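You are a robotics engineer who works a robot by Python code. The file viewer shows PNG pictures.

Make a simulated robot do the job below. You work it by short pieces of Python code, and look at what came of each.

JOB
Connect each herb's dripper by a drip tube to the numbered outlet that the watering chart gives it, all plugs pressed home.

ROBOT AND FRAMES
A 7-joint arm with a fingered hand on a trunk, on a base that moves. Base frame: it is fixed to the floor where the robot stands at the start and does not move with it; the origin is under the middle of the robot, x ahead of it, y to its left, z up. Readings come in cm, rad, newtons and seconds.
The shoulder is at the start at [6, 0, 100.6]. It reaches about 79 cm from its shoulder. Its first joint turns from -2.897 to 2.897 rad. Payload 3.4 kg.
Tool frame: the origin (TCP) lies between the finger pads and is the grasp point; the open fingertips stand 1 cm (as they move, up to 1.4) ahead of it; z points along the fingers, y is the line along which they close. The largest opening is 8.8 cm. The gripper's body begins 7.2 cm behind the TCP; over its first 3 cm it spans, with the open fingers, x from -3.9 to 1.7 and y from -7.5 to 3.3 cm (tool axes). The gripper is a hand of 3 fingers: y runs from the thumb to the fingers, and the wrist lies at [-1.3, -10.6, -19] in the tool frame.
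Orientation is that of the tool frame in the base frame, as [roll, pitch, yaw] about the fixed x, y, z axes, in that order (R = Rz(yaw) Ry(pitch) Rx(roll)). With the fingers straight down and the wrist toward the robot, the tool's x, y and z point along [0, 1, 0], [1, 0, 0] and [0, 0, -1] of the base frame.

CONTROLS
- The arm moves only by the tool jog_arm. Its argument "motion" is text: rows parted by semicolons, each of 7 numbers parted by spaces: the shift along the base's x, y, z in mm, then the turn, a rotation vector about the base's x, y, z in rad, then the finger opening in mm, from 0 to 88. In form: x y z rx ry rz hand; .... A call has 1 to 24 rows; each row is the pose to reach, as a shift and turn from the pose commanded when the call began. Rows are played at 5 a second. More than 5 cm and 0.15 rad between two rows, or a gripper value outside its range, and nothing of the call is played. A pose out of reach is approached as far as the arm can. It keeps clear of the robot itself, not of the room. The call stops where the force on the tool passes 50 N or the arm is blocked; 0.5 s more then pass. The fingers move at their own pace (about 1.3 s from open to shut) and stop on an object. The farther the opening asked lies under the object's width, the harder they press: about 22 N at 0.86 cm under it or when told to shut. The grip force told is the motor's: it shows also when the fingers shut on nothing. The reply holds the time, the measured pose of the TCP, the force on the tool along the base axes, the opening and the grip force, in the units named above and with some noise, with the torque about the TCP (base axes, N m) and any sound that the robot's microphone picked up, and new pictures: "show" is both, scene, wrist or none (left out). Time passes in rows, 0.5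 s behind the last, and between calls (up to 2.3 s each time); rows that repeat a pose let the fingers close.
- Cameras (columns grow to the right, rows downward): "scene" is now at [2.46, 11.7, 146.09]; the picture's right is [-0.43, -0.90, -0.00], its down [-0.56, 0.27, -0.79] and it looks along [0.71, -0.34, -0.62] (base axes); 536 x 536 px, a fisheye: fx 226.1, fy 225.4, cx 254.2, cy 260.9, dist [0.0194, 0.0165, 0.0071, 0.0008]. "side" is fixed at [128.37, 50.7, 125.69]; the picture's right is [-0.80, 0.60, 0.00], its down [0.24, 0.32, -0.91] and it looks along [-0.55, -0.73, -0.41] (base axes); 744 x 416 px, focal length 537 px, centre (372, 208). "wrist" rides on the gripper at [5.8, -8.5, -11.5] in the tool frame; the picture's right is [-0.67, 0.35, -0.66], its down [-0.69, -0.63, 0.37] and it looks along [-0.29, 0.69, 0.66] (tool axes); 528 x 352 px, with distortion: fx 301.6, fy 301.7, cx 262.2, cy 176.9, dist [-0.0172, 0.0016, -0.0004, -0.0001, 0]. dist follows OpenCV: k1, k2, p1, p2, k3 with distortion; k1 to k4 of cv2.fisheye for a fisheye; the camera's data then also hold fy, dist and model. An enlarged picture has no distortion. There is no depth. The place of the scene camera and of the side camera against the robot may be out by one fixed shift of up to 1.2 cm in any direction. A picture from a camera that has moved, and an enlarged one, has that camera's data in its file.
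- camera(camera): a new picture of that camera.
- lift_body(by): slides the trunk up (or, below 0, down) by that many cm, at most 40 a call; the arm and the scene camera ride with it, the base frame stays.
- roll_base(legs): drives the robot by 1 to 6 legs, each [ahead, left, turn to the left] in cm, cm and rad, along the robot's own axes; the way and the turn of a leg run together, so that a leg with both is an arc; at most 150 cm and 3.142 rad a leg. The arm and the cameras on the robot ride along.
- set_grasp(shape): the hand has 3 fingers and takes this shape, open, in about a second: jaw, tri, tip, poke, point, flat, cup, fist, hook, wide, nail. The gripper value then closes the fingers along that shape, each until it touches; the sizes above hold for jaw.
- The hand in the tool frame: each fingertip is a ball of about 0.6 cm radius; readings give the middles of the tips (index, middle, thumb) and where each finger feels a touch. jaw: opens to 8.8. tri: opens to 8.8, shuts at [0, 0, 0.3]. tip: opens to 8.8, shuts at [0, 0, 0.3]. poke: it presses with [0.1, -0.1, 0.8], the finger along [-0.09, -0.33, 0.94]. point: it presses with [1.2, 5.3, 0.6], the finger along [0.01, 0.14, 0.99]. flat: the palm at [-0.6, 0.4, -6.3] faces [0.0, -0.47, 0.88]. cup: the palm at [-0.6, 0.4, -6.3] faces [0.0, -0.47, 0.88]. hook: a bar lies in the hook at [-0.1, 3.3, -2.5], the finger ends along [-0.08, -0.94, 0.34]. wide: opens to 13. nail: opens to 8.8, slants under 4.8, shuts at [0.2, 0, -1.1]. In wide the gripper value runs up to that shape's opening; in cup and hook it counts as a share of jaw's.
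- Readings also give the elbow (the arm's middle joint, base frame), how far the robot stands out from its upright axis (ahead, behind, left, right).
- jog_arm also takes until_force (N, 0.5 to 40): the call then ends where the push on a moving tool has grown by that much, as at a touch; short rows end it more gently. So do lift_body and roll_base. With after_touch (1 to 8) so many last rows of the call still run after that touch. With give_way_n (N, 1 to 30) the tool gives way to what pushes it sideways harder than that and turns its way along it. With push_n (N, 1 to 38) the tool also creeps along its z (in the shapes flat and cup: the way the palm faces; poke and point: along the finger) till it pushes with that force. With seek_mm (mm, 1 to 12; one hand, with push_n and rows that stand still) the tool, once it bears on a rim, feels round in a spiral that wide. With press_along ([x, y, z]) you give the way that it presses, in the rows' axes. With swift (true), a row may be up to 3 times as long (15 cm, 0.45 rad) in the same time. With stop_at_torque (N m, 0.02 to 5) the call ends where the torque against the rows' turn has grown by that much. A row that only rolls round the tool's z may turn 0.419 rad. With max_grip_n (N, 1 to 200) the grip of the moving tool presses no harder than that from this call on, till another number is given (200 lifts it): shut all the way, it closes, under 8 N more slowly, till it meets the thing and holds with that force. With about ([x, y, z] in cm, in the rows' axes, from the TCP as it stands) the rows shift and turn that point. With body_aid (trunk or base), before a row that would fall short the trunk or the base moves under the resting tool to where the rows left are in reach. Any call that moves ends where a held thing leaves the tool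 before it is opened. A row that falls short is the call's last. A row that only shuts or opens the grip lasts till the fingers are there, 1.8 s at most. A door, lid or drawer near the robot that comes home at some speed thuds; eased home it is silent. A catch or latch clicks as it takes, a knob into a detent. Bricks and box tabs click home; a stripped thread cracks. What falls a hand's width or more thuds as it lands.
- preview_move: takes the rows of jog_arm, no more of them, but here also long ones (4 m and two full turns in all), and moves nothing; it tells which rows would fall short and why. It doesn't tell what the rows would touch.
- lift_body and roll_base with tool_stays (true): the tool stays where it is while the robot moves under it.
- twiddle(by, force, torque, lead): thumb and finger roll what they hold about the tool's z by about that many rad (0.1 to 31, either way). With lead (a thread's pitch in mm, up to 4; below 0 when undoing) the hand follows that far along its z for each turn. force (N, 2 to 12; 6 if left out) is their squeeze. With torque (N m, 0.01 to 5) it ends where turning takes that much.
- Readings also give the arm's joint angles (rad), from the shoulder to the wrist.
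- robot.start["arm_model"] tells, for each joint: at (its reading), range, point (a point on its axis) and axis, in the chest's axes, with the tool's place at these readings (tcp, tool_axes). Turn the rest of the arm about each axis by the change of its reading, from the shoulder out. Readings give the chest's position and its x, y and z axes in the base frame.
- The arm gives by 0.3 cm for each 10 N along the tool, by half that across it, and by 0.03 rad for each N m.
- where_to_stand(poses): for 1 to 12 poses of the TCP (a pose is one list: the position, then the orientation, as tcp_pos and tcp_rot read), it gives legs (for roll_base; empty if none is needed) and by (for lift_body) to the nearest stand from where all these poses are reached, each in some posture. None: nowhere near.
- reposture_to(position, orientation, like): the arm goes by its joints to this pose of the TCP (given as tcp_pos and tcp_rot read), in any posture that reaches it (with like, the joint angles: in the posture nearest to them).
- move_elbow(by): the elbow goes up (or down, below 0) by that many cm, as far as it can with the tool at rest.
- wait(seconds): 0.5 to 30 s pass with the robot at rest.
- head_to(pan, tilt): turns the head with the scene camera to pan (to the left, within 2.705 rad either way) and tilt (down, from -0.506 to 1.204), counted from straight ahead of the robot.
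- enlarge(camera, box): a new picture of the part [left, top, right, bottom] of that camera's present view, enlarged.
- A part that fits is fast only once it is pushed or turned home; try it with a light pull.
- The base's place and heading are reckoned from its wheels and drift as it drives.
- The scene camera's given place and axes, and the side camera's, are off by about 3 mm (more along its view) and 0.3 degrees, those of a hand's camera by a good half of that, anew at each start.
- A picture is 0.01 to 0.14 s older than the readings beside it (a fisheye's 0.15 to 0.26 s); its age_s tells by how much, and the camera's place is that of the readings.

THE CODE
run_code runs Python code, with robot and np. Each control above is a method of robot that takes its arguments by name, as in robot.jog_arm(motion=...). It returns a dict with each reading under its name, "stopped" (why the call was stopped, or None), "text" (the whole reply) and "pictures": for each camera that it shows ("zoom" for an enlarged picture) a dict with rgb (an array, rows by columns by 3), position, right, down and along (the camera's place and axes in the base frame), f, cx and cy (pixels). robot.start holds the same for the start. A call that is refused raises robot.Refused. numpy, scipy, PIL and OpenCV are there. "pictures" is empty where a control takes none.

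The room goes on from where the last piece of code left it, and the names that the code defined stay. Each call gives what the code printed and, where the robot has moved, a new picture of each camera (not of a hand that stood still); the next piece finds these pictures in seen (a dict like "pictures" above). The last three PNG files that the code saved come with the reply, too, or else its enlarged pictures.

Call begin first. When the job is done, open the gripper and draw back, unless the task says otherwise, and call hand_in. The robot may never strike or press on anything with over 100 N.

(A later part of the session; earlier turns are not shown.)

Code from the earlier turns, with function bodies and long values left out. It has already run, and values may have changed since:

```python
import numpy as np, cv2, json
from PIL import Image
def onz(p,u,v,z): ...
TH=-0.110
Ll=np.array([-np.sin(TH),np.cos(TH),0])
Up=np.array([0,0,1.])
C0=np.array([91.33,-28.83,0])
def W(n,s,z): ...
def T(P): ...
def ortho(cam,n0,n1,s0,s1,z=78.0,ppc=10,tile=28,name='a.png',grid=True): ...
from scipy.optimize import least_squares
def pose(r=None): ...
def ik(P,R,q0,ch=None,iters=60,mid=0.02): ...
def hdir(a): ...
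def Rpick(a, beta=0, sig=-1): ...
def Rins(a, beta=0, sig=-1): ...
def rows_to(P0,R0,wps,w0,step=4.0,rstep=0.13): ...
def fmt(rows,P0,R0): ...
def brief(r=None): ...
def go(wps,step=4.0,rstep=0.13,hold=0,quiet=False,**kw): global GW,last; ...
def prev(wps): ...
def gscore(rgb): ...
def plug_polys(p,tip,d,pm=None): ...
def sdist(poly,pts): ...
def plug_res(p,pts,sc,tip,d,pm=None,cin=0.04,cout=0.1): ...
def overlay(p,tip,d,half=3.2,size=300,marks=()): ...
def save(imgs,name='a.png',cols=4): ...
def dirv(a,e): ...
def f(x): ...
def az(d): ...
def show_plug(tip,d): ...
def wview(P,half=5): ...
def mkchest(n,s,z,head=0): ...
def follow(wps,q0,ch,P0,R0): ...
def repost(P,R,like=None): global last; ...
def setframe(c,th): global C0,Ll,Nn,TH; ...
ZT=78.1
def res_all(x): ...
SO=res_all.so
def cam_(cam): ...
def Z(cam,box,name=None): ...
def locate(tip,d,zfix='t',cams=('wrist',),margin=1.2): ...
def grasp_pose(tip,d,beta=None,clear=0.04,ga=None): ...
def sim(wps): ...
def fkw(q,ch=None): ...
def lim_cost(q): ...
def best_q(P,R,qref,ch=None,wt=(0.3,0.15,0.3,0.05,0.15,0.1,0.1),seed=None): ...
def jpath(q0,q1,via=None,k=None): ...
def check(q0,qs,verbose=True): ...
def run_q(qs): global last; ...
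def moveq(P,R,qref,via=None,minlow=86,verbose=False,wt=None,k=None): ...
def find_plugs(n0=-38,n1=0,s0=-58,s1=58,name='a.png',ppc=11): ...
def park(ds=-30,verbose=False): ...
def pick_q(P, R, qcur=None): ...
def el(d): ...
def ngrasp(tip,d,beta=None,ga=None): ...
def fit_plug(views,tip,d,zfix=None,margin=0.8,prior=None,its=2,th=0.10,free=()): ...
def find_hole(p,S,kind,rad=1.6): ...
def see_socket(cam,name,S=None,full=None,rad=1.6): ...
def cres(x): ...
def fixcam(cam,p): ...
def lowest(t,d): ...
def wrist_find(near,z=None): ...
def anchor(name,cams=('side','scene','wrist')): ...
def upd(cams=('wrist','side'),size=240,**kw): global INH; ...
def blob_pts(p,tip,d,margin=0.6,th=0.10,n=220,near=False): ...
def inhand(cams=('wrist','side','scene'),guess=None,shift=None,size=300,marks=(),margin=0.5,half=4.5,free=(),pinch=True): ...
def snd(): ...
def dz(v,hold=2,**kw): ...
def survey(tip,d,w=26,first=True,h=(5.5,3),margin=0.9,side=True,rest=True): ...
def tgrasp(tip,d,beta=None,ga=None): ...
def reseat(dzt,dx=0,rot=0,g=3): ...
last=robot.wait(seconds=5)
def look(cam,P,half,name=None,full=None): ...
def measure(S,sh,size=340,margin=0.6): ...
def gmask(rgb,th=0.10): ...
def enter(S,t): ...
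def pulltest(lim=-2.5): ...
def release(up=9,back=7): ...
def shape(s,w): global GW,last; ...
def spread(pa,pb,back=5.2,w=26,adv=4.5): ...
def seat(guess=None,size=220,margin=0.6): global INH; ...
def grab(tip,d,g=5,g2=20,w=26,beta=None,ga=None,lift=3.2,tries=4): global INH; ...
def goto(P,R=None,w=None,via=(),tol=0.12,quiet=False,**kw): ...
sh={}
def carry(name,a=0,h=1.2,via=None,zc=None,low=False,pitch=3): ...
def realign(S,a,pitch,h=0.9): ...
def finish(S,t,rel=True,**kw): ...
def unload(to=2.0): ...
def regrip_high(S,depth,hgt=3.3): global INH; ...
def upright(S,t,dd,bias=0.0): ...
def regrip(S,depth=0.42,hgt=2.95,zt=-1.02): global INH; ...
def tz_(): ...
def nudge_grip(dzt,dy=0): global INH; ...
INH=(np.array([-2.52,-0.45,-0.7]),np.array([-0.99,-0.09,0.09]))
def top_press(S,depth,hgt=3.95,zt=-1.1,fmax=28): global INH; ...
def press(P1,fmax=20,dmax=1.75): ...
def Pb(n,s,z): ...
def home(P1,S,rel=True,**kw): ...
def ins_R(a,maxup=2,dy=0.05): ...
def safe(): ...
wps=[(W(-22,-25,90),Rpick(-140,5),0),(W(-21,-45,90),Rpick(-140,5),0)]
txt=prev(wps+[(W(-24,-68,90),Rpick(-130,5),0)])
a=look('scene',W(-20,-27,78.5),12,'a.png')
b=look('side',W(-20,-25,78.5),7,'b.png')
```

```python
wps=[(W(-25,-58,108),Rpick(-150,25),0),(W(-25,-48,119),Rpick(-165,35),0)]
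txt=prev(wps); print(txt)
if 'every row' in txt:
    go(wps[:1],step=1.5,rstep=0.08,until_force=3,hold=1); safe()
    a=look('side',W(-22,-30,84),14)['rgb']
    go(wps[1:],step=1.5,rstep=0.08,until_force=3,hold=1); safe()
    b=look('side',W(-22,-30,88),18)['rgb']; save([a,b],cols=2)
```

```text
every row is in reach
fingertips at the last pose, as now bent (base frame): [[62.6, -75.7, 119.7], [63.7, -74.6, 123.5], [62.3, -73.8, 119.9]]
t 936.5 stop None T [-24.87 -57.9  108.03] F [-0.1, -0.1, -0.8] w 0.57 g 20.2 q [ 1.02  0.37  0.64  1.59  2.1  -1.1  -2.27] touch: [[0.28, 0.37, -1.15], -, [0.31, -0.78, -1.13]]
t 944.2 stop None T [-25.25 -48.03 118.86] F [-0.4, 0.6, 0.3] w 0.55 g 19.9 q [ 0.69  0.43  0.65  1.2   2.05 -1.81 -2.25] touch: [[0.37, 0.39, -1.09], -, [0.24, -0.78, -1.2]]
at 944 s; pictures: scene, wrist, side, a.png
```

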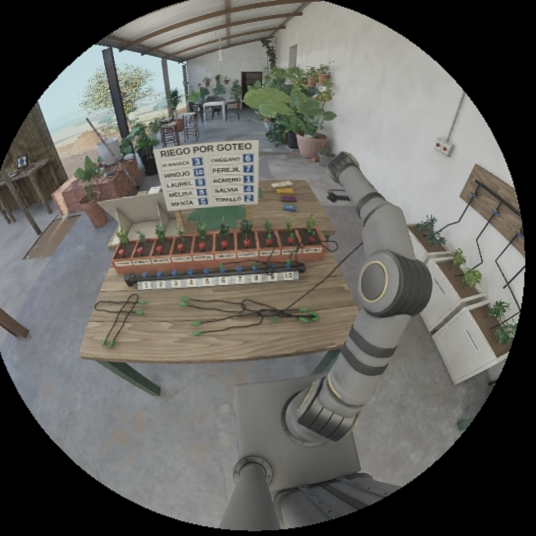

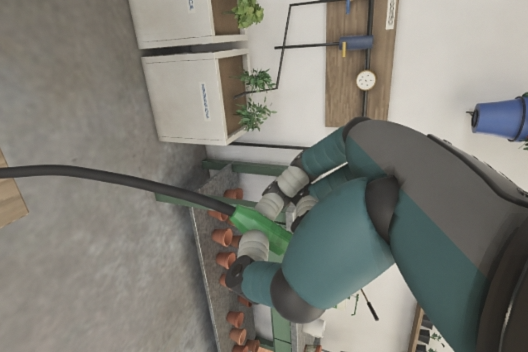

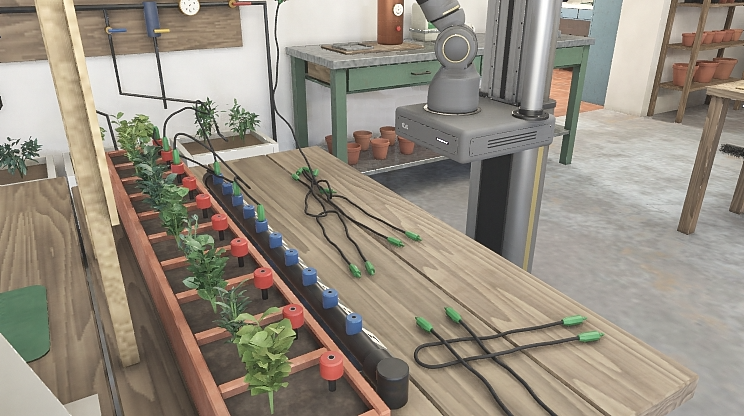

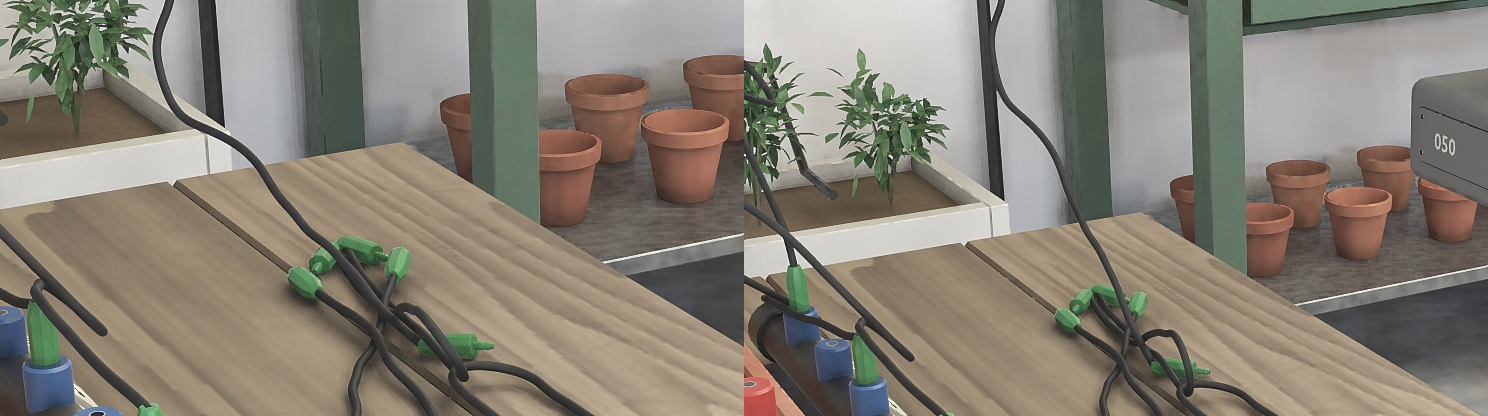

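```python
for wps in ([(W(-26,-46,130),Rpick(-165,30),0)],[(W(-28,-46,130),Rpick(-160,15),0)],[(W(-30,-46,129),Rpick(-150,5),0)]):
    txt=prev(wps); print(txt[:150])
    if 'every row' in txt:
        go(wps,step=1.2,rstep=0.06,until_force=3,hold=3); safe(); break
b=look('side',W(-22,-32,87),14,'a.png'); c=look('scene',W(-20,-30,82),16,'b.png')
```

```text
every row is in reach
fingertips at the last pose, as now bent (base frame): [[61.9, -73.7, 130.9], [62.7, -72.7, 134.7], [61.5, -71.9, 131.0]]
t 949.6 stop None T [-25.89 -46.09 130.06] F [-0.4, 0.6, -1.4] w 0.56 g 19.4 q [ 0.4   0.48  0.41  0.66  2.03 -2.01 -2.55] touch: [[0.35, 0.41, -1.11], -, [0.36, -0.76, -1.26]]
at 950 s; pictures: scene, wrist, side, a.png, b.png
```

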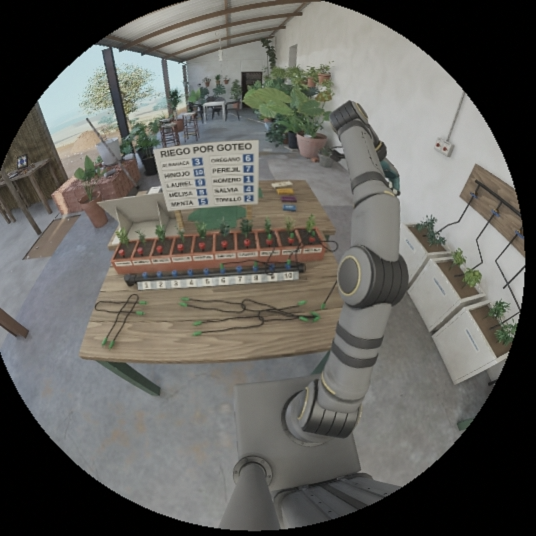

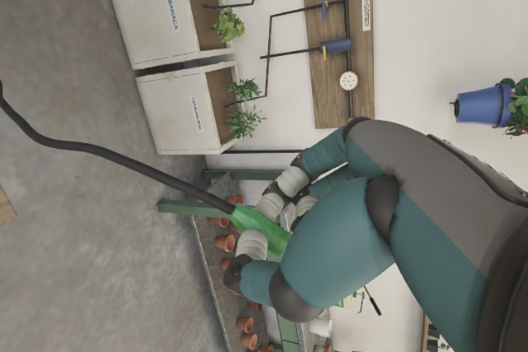

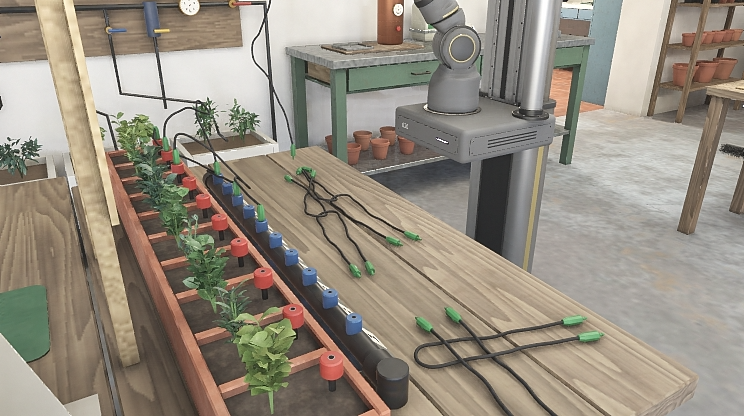

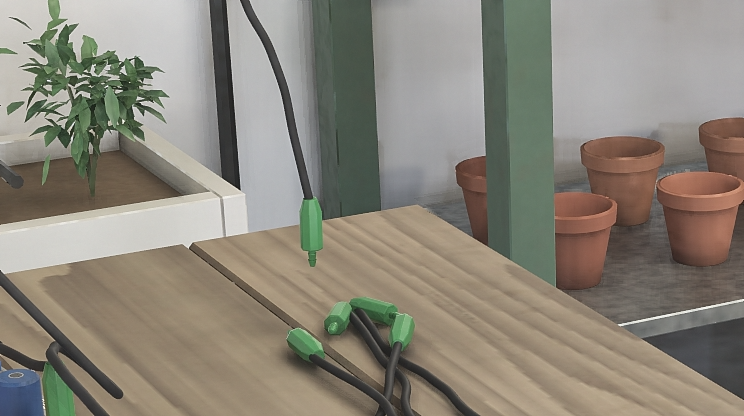

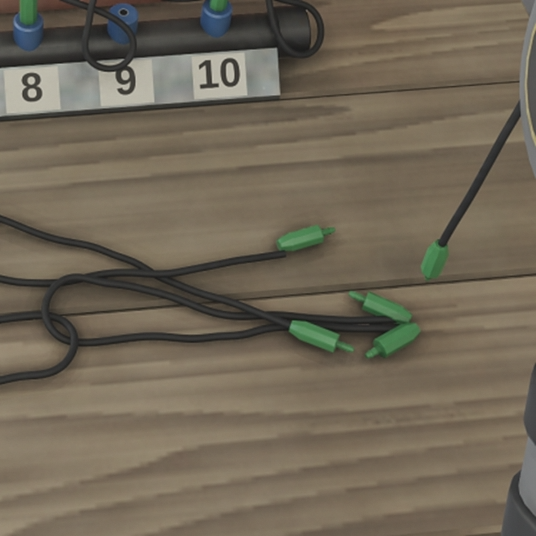

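```python
wps=[(W(-33,-54,129),Rpick(-160,20),0),(W(-31,-52,123),Rpick(-165,15),0),(W(-24,-43,110),Rpick(-170,-5),0),(W(-17,-33,97),Rpick(180,-35),0),(W(-11,-26,90),Rins(0,8),0)]
txt=prev(wps); print(txt[:200])
if 'every row' in txt:
    go(wps[:1],step=1.5,hold=5,quiet=True); safe()
    go(wps[1:],step=1.5,rstep=0.07,hold=1); safe()
    z,im=seat()
    b=look('side',W(-14,-32,86),16,'a.png'); c=look('scene',W(-14,-34,82),24,'b.png')
```

```text
every row is in reach
fingertips at the last pose, as now bent (base frame): [[76.8, -55.3, 90.5], [73.0, -54.0, 89.9], [76.9, -53.5, 90.4]]
t 962.7 stop None T [-11.03 -25.98  89.79] F [0.3, -0.4, 0.6] w 0.57 g 20.1 q [ 0.1   1.01  0.39  2.01  0.75 -1.57  1.14] touch: [[0.27, 0.36, -1.12], -, [0.36, -0.81, -1.19]]
seat z -1.34 tipx -2.08 beta -23.6 fit 0.027 w 0.57 g 20.1 touch z [-1.12, None, -1.19]
at 963 s; pictures: scene, wrist, side, a.png, b.png
```

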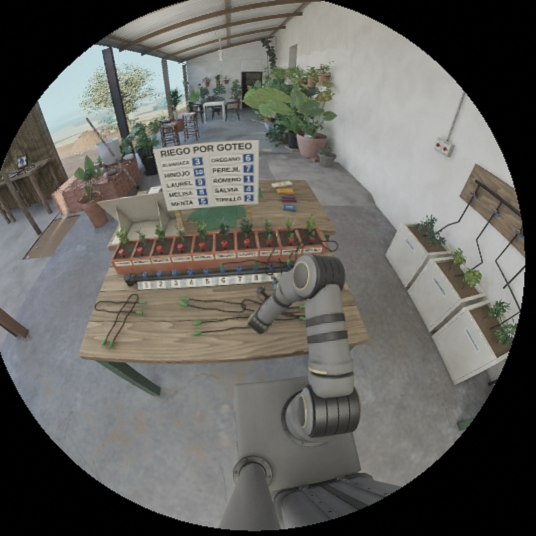

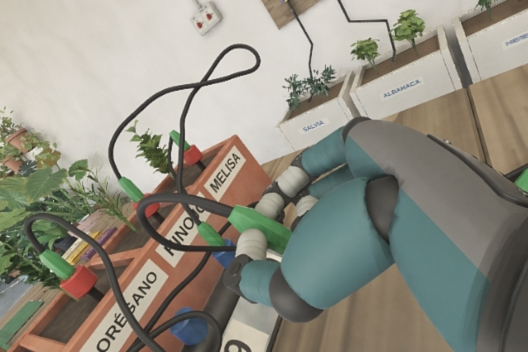

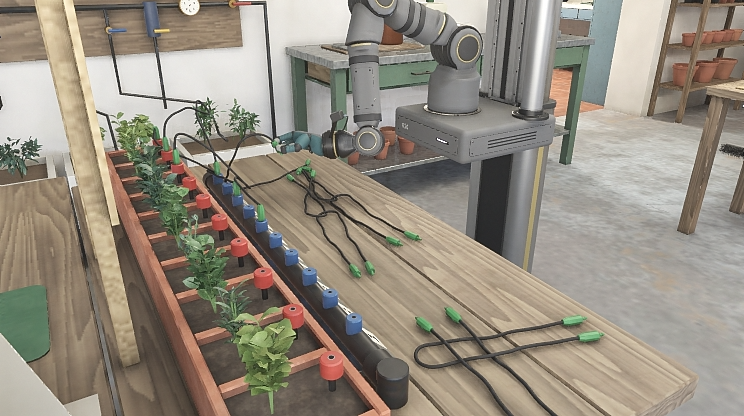

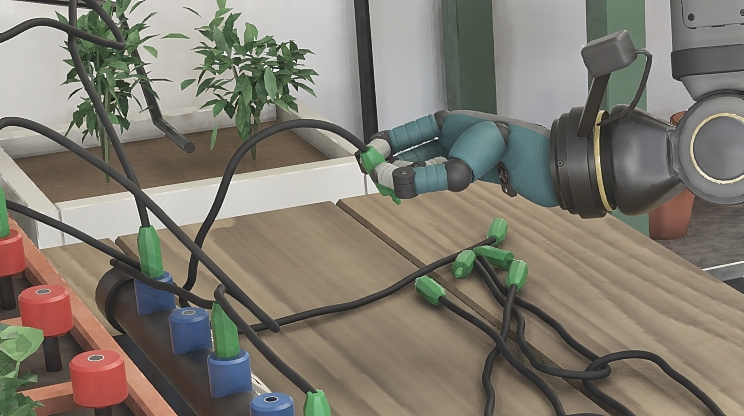

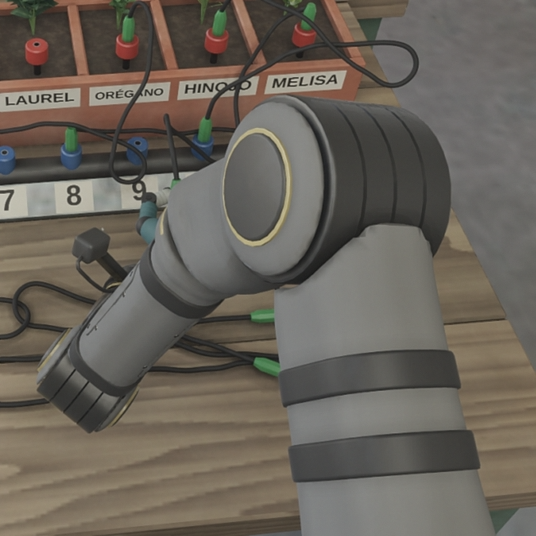

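```python
S=W(*SO['O9']); R=Rins(20,2); P=S+1.0*Up-R@INH[0]
wps=[(W(-9,-17,91),Rins(20,4),0),(P-4*hdir(20)+1.0*Up+2*Ll,R,0),(P,R,0)]
txt=prev(wps); print(txt[:100])
go(wps,step=1.2,rstep=0.08,hold=1,until_force=4); safe()
t,dd,ims=measure(S,sh); save(ims)
b=look('side',W(-4,-26,86),10,'b.png')
```

```text
every row is in reach
fingertips at the last pose, as now bent (base frame): [[90.4, -54.9, 87.8], [
t 972.8 stop None T [  2.46 -23.75  87.5 ] F [0.1, -0.4, 0.1] w 0.44 g 19.9 q [ 0.08  1.27  0.23  1.46  0.31 -1.2   1.21] touch: [[0.34, 0.36, -1.04], -, [0.36, -0.77, -1.02]]
inhand 0.023 ['wrist', 'side', 'scene'] tip_tool [-2.09 -0.02 -2.18] d_tool [-0.94  0.07 -0.33] T [  0.33 -24.51  85.49] d [-0.32 -0.19 -0.93]
   beta -19.3 at pinch [ 0.25 -0.19 -1.37] w 0.44 g 19.9 [[0.28, 0.68, -0.94], [0.2, -1.12, -1.24]]
   tip-hole [ 0.33 -0.11  1.14]
at 976 s; pictures: scene, wrist, side, a.png, b.png
```

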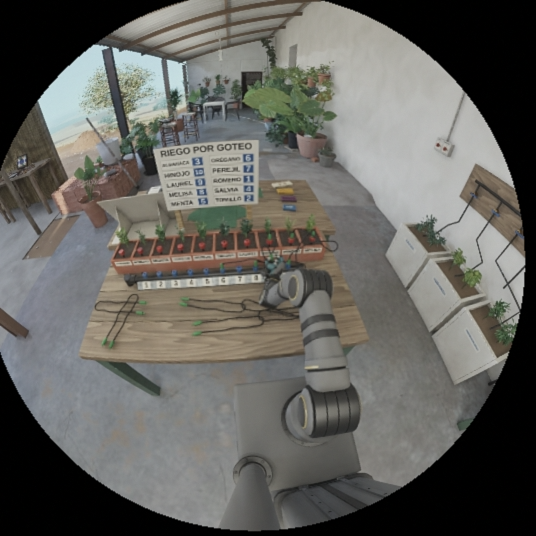

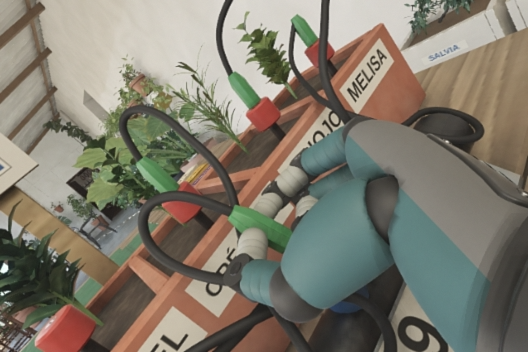

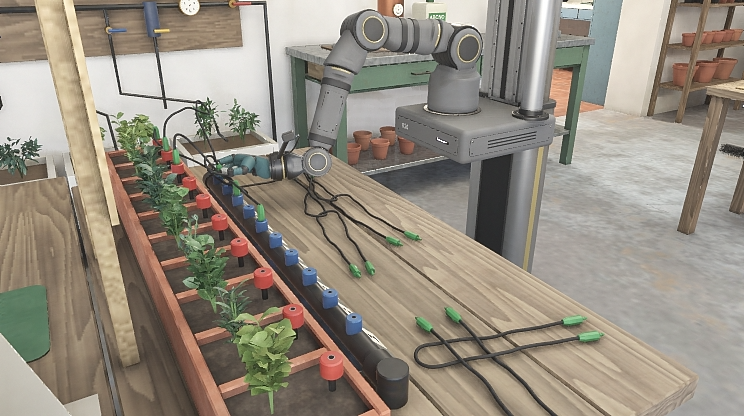

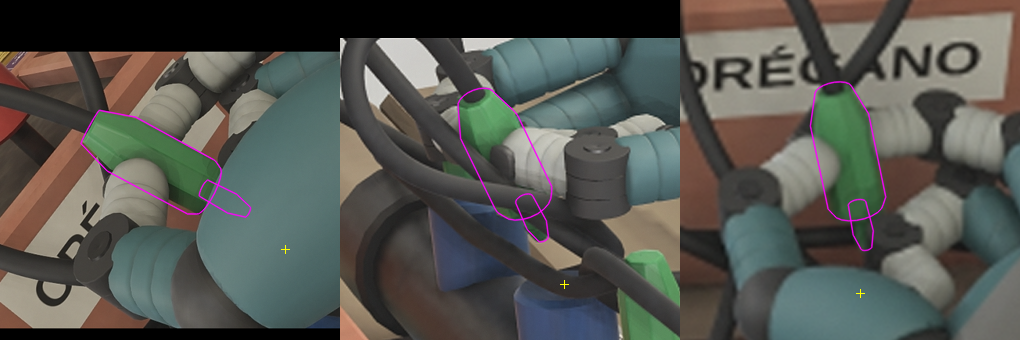

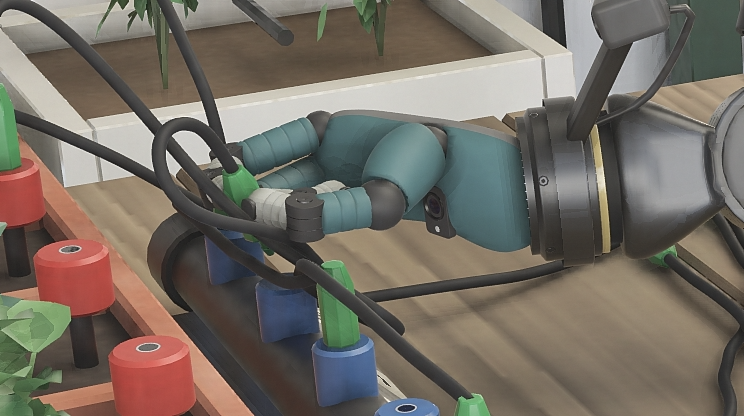

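```python
P1,dep=enter(S+0.05*hdir(20),t)
t,dd,ims=measure(S,sh,margin=0.4); save(ims)
b=look('side',S+1.0*Up,3.5,'b.png')
```

```text
entered depth 0.22 xy [-0.23  0.01] [0.3, 1.2, 2.5] 0.46 [[0.27, 0.51, -1.04], None, [0.29, -0.67, -1.09]] stopped in row 8: the force on the tool 
inhand 0.023 ['wrist', 'side', 'scene'] tip_tool [-2.03  0.04 -2.06] d_tool [-0.95  0.06 -0.32] T [ -0.04 -24.38  84.19] d [-0.32 -0.17 -0.93]
   beta -18.8 at pinch [ 0.25 -0.1  -1.28] w 0.46 g 20.4 [[0.28, 0.68, -0.94], [0.19, -1.1, -1.24]]
   tip-hole [-0.04  0.02 -0.16]
at 984 s; pictures: scene, wrist, side, a.png, b.png
```

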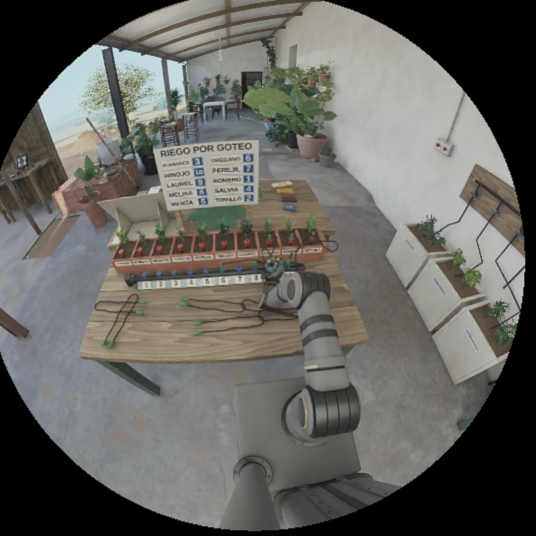

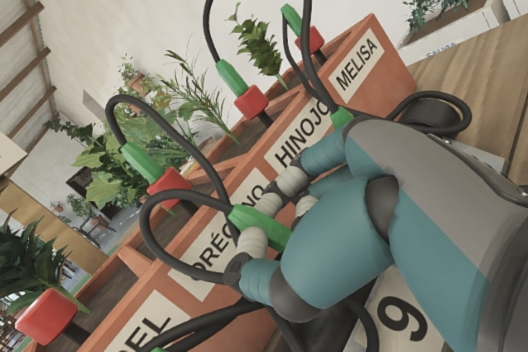

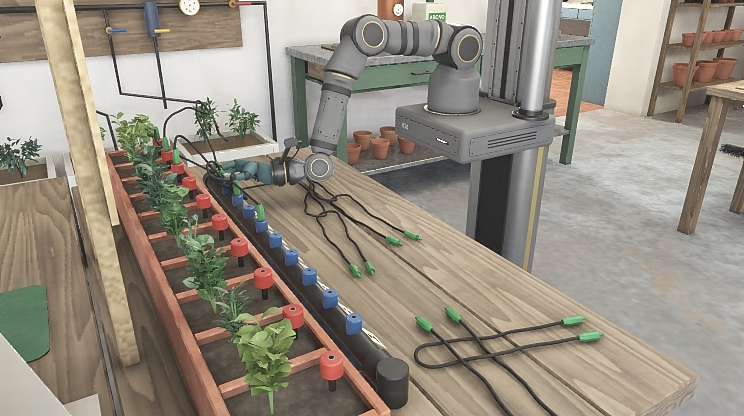

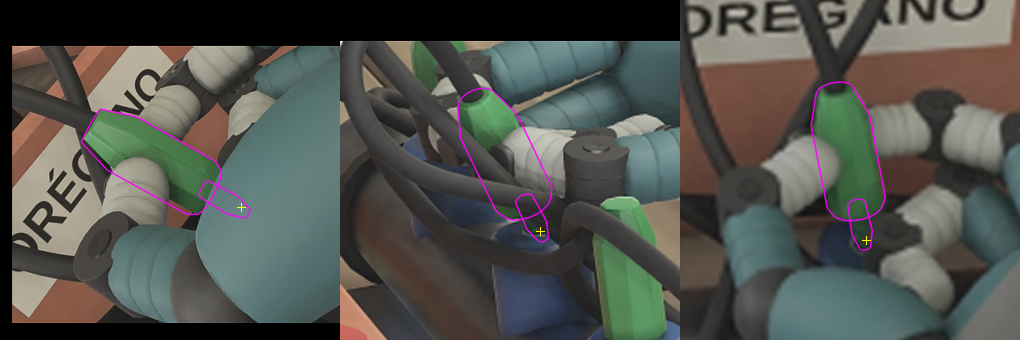

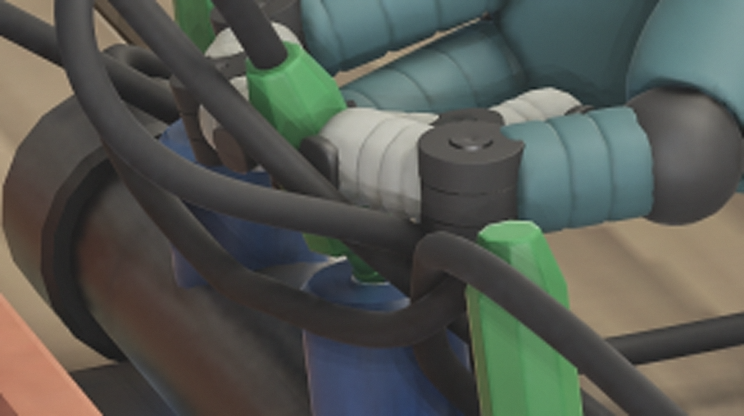

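```python
def swing(S,t,dd,frac=1.05,dzv=-0.12):
    global INH
    P,R=pose(); L=np.linalg.norm(P+R@np.array([0.25,-0.22,-1.2])-t)
    mv=dd*[1,1,0]*L*frac+dzv*Up
    go([(P+mv,R,0)],step=0.12,hold=1,quiet=True,max_grip_n=10,until_force=7); print('swing',T(C0+mv),last['wrist_force'],last['stopped'],last['width'])
    go([(None,None,0)],hold=2,max_grip_n=20,quiet=True)
    P,R=pose(); INH=(R.T@(S-0.35*Up-P),R.T@-Up)
    return measure(S,sh,margin=0.5)
t,dd,ims=swing(S,t,dd); save(ims)
```

```text
swing [-0.82 -0.45 -0.12] [0.4, 3.2, 3.7] None 0.4
inhand 0.026 ['wrist', 'side', 'scene'] tip_tool [-2.12 -0.18 -1.45] d_tool [-1.   -0.04 -0.02] T [ -0.02 -24.41  83.97] d [-0.07  0.02 -1.  ]
   beta -1.3 at pinch [ 0.25 -0.09 -1.4 ] w 0.4 g 19.7 [[0.32, 0.74, -0.97], [0.34, -1.15, -1.25]]
   tip-hole [-0.02 -0.01 -0.38]
at 990 s; pictures: scene, wrist, side, a.png
```

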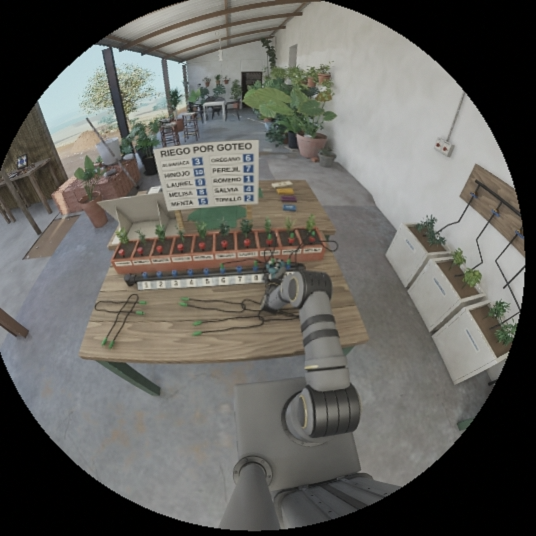

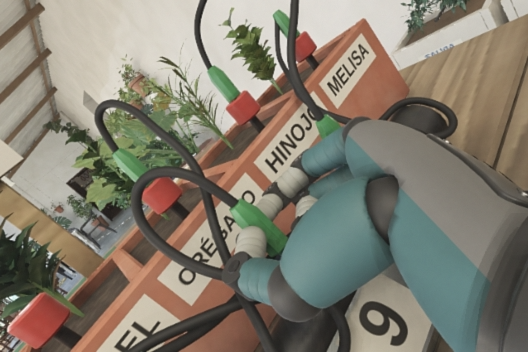

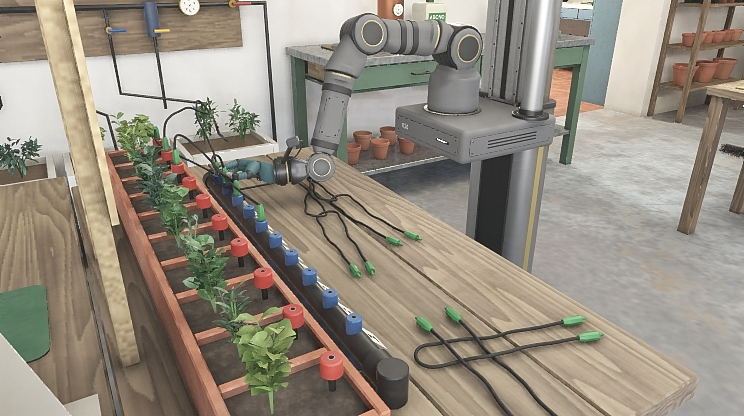

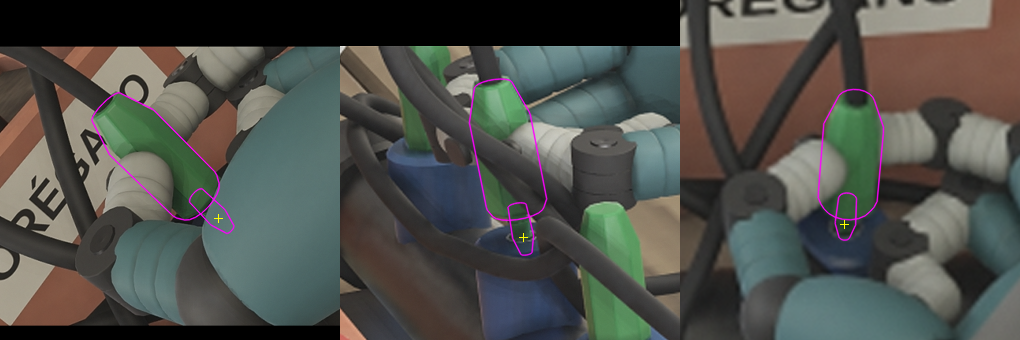

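```python
P,R=pose(); go([(P-0.1*R[:,2]-0.1*R[:,1],R,0)],hold=1,quiet=True)
P1=pose()[0]+0.38*Up
im=home(P1,S,up=9,back=9); Image.fromarray(im).save('b.png')
go([(W(-18,-28,100),None,26)],quiet=True,until_force=5); safe()
park(); PL=find_plugs(s0=-58,s1=30)
```

```text
press 0.57:5.6 0.80:9.0 1.01:9.7 1.24:10.0heard: snap 1.36:13.0 F [2.49, -1.44, 13.04] 0.4 None
pull 85.32:5.4 85.41:-0.3 85.41:-4.3
t 1005.0 stop None T [ -7.4  -27.    94.38] F [-0.2, 0.2, -0.2] w 2.66 g 0.1 q [ 0.19  0.87  0.23  2.07  0.27 -1.38  1.32]
t 1017.3 stop None T [-32.01 -54.86 101.12] F [0.0, -0.3, 0.3] w 2.66 g 0.2 q [ 1.55  0.68  1.33  1.93  1.64 -1.49 -1.83]
0:(-10.1,15.2,81,A5.2) 1:(-12.4,15.5,71,A5.2) 2:(-18.9,-37.0,-90,A5.4) 3:(-22.7,9.2,104,A5.0) 4:(-21.4,-38.2,1,A10.2) 5:(-24.9,-35.7,-118,A5.4) 6:(-28.5,-44.6,-136,A5.1) 7:(-27.0,9.2,104,A4.9)
at 1017 s; pictures: scene, wrist, side, b.png, a.png
```

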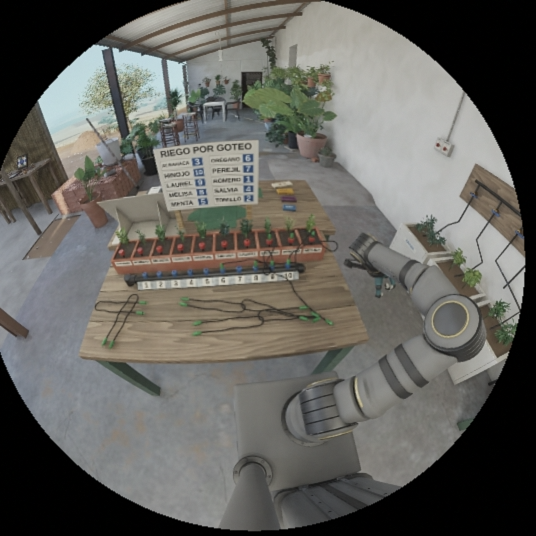

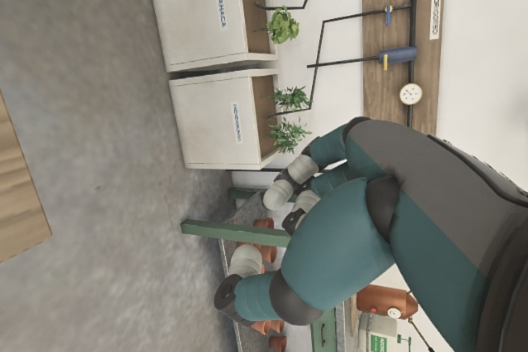

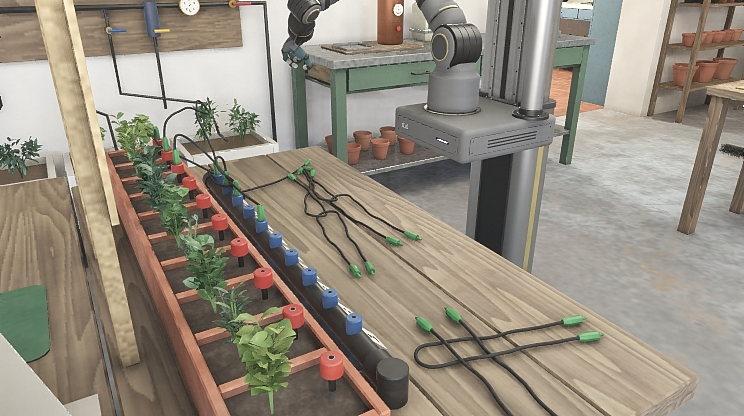

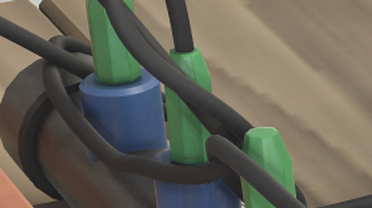

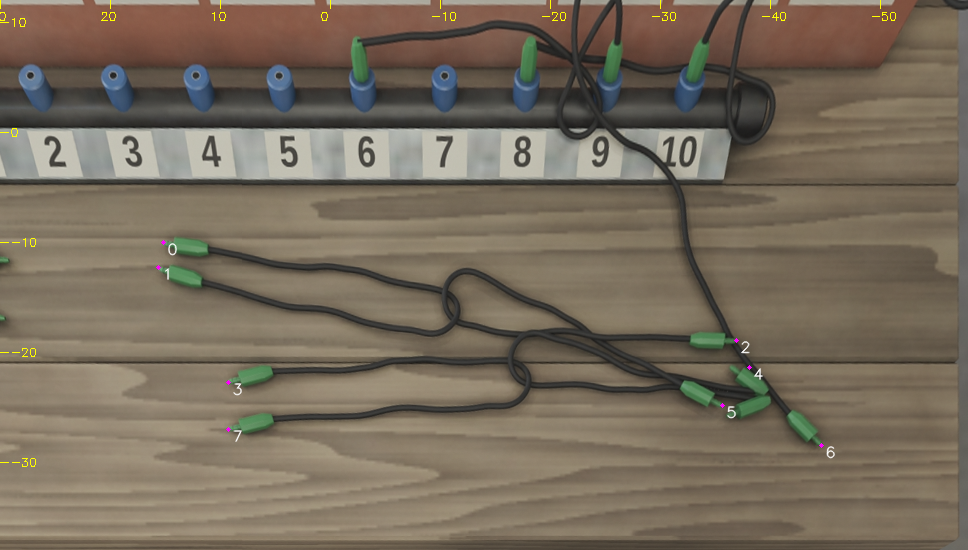

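```python
tip,d,ims=survey(*PL[6])
ims+=grab(tip,d,beta=9); save([cv2.resize(i,(170,170)) for i in ims],'b.png',cols=8)
S=carry('D7',a=0,pitch=6,via=W(-22,-30,93))
t,dd,ims=measure(S,sh,size=280); save(ims)
```

```text
t 1020.1 stop None T [-26.81 -43.31  89.69] F [-0.3, -0.8, -0.1] w 2.66 g 0.1 q [ 0.93  0.3   0.59  2.33  1.49 -0.5  -1.28]
fit 0.044 low -0.58 tip [-28.6  -44.28  79.64] az -139.7 el 17.8
down False [-0.07  0.04  0.02] [-0.2, 0.1, 0.2] None
seat z -0.93 tipx -2.03 beta 22.4 fit 0.029 w 0.75 g 2.9 touch z [-1.06, None, -1.16]
seat z -1.12 tipx -2.16 beta 17.4 fit 0.027 w 0.56 g 20.4 touch z [-0.74, None, -0.87]
t 1040.5 stop None T [ 10.27 -14.57  93.82] F [-0.4, -0.7, -0.9] w 0.48 g 20.5 q [-0.26  1.61  0.61  0.36  0.99 -1.1   0.04] touch: [[0.34, 0.36, -1.03], -, [0.14, -0.75, -1.15]]
inhand 0.035 ['wrist', 'side', 'scene'] tip_tool [-2.15 -0.04 -0.93] d_tool [-0.99  0.01  0.11] T [  8.74 -14.64  92.04] d [-0.19 -0.06 -0.98]
   beta 6.1 at pinch [ 0.25 -0.05 -1.19] w 0.48 g 20.5 [[0.25, 0.71, -1.01], [0.11, -1.17, -1.15]]
   tip-hole [-0.69 -0.01  1.41]
at 1041 s; pictures: scene, wrist, side, b.png, a.png
```

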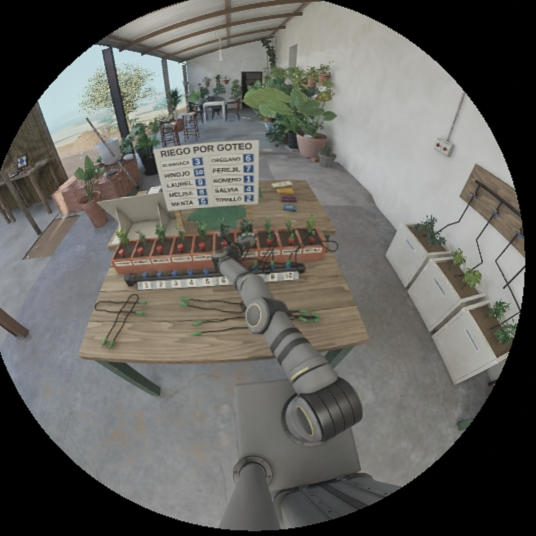

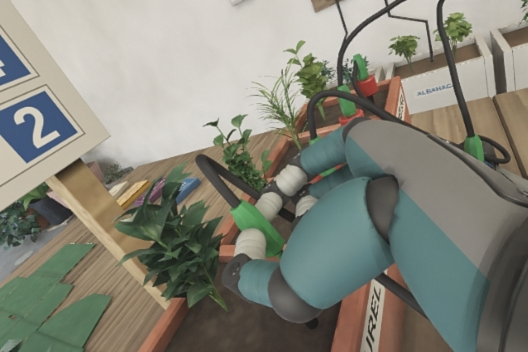

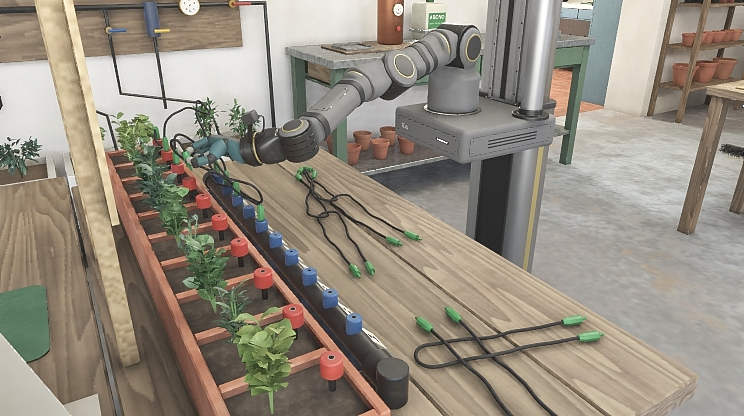

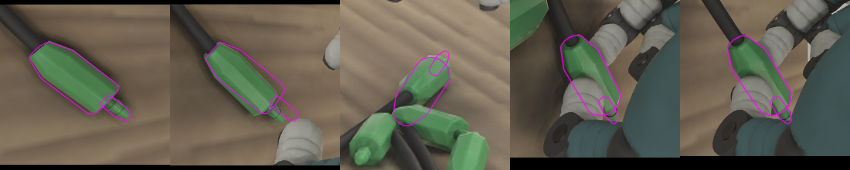

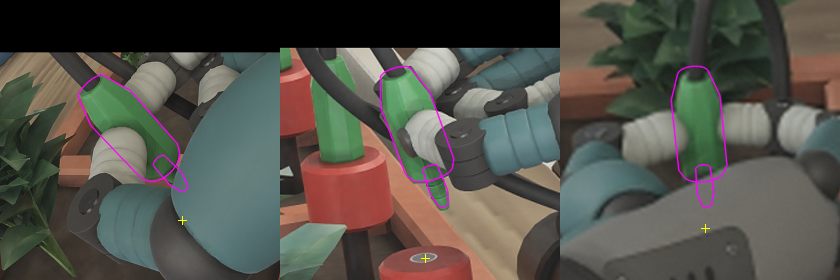

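```python
def finish(S,t,dd=None,rel=True,**kw):
    P1,dep=enter(S,t); lo=0.22 if dd is None or dd[2]<-0.98 else 0.14
    for k in range(2):
        if lo<dep<0.7: break
        t,dd,ims=measure(S,sh); save(ims,'c.png'); e=S-t
        if e[2]>0.22 and np.linalg.norm(e[:2])<0.25: P1=pose()[0]+e; dep=0.3; break
        if np.linalg.norm(e[:2])>0.9 or abs(e[2])>0.4: raise RuntimeError('not in the hole?')
        P,R=pose(); P1=P+e
        go([(P+0.35*Up,R,0),(P1+0.35*Up,R,0),(P1+0.2*Up,R,0),(P1-0.75*Up,R,0)],step=0.25,until_force=4,quiet=True)
        dep=P1[2]-pose()[0][2]; print('retry depth %.2f'%dep,last['width'])
    if not lo<dep<0.7: raise RuntimeError('not in the hole?')
    if dd is not None:
        R=pose()[1]; dev=(dd-0.04*R[:,1])*[1,1,0]
        if np.linalg.norm(dev)>0.075:
            t,dd,ims=swing(S,S-dep*Up,dev-Up,frac=1.0,dzv=-0.08); save(ims,'c.png')
            if (S-t)[2]<0.2 or np.linalg.norm((S-t)[:2])>0.35: raise RuntimeError('left the hole?')
            P1=pose()[0]+(S-t)[2]*Up
    return home(P1,S,rel,**kw)
t,dd,ims=realign(S,15,6); save(ims)
if np.linalg.norm((t-S)[:2])<0.45:
    im=finish(S,t,dd,up=8,back=12); Image.fromarray(im).save('b.png')
    go([(W(-18,-20,102),None,26)],quiet=True,until_force=5); safe()
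    park()
```

```text
inhand 0.033 ['wrist', 'side', 'scene'] tip_tool [-2.18 -0.23 -1.1 ] d_tool [-1.    0.02  0.06] T [  9.31 -14.76  91.43] d [-0.03 -0.07 -1.  ]
   beta 3.4 at pinch [ 0.25 -0.28 -1.25] w 0.51 g 20.0 [[0.25, 0.71, -1.01], [0.19, -1.12, -1.17]]
   tip-hole [-0.12 -0.13  0.8 ]
entered depth 0.44 xy [ 0.06 -0.02] [-0.5, 0.7, 0.4] 0.51 [[0.32, 0.47, -0.93], None, [0.15, -0.83, -1.12]] stopped in row 9: the force on the tool 
press 0.52:3.8 0.70:7.3 0.84:9.3 1.04:9.3heard: snap 1.21:10.2 1.26:13.2 F [-0.62, -0.21, 13.17] 0.51 None
pull 91.53:6.1 91.63:0.9 91.65:-2.4
t 1066.9 stop None T [ -0.82 -17.6   99.49] F [0.8, 0.3, 0.0] w 2.59 g 0.0 q [ 0.09  0.88  0.47  1.77  0.62 -1.26  0.87]
t 1082.4 stop None T [-31.86 -54.88 100.97] F [0.0, -0.3, -0.4] w 2.59 g 0.0 q [ 1.54  0.68  1.32  1.93  1.64 -1.48 -1.82]
at 1082 s; pictures: scene, wrist, side, a.png, b.png
```

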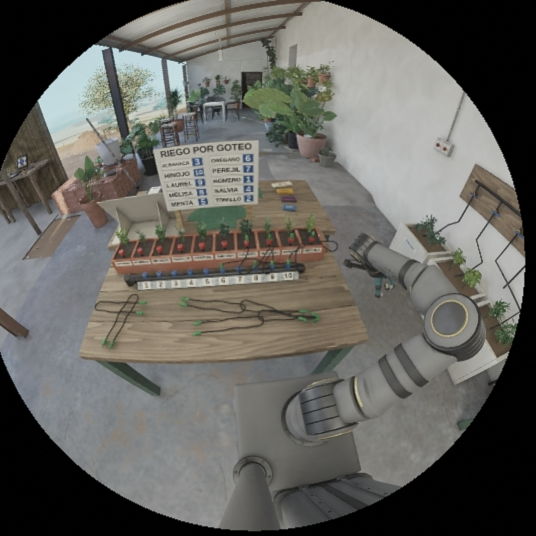

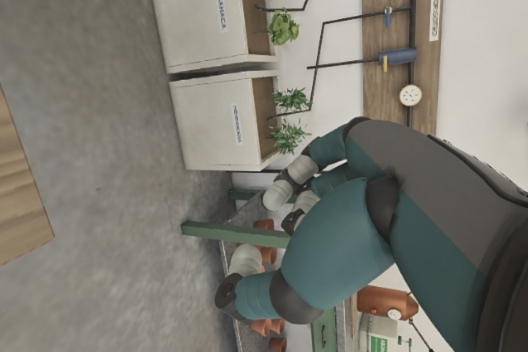

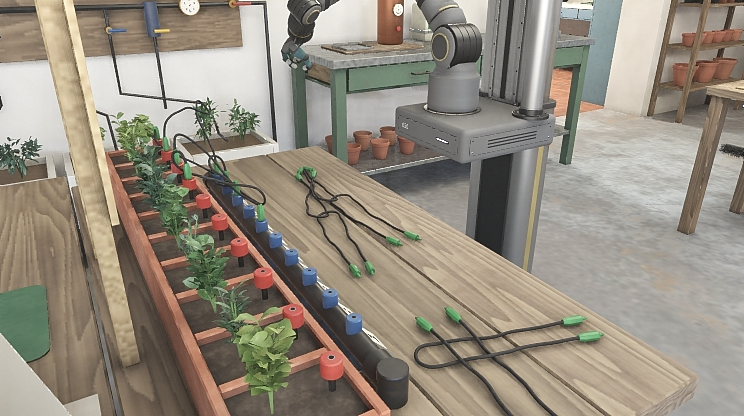

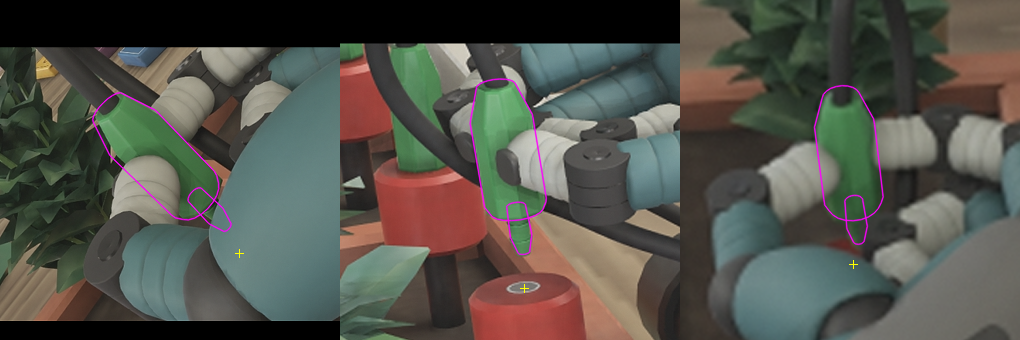

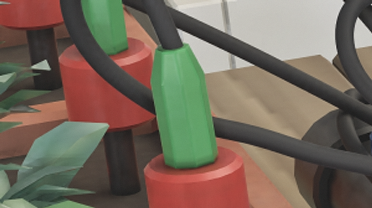

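```python
FREE=['O1','O2','O3','O4','O5','O7','D1','D2','D3','D4','D5','D6']
def register(rad=2.0):
    full=cam_('scene'); ob={}
    for k in FREE:
        o=see_socket('scene',k,full=full,rad=rad)
        if o: ob[k]=onz(o[0],*o[1],SO[k][2])
    ks=list(ob); A=np.array([SO[k][:2] for k in ks]); B=np.array([ob[k][:2] for k in ks])
    def f(x):
        c,s=np.cos(x[2]),np.sin(x[2]); return np.r_[((A@np.array([[c,s],[-s,c]])+x[:2])-B).ravel()/0.03,(x[2]-TH)/0.01]
    s=least_squares(f,[C0[0],C0[1],TH],loss='soft_l1'); print('register',ks,'shift',(s.x[:2]-C0[:2]),'turn %.4f'%(s.x[2]-TH),'rms %.3f'%(np.std(s.fun[:-1])*0.03))
    setframe(s.x[:2],s.x[2])
def drive(n,s):
    global last
    x,y,h=last['robot x, y, heading']; d=W(n,s,0)[:2]-np.array([x,y]); c,sn=np.cos(h),np.sin(h)
    last=robot.roll_base(legs=[[float(c*d[0]+sn*d[1]),float(-sn*d[0]+c*d[1]),0]])
    print('drive',last['stopped'],T(last['robot x, y, heading'])[:2],last['stands out'])
go([(W(-36,-55,105),None,26)],quiet=True)
drive(-62,-5)
last=robot.head_to(pan=-0.1,tilt=0.85)
register()
PL=find_plugs(s0=-50,s1=58,ppc=9)
c=look('scene',W(0,-8,86),20,'c.png')
```

```text
drive None [-62.21  -5.03] [40.2, 25.3, 27.7, 34.5]
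register ['O1', 'O2', 'O3', 'O4', 'O5', 'O7', 'D1', 'D2', 'D3', 'D4', 'D5', 'D6'] shift [0.08 0.42] turn -0.0005 rms 0.010
0:(-10.1,15.1,82,A5.2) 1:(-11.7,29.2,-96,A5.2) 2:(-12.3,15.5,72,A5.1) 3:(-17.0,29.5,-100,A5.2) 4:(-20.6,-36.4,-95,A5.2) 5:(-22.7,9.2,106,A4.8) 6:(-21.4,-38.0,4,A10.2) 7:(-25.0,-35.3,-117,A5.9) 8:(-27.0,9.2,105,A4.7) 9:(-32.3,46.2,163,A4.7) 10:(-33.4,42.4,165,A4.7)
at 1086 s; pictures: scene, wrist, side, a.png, c.png
```

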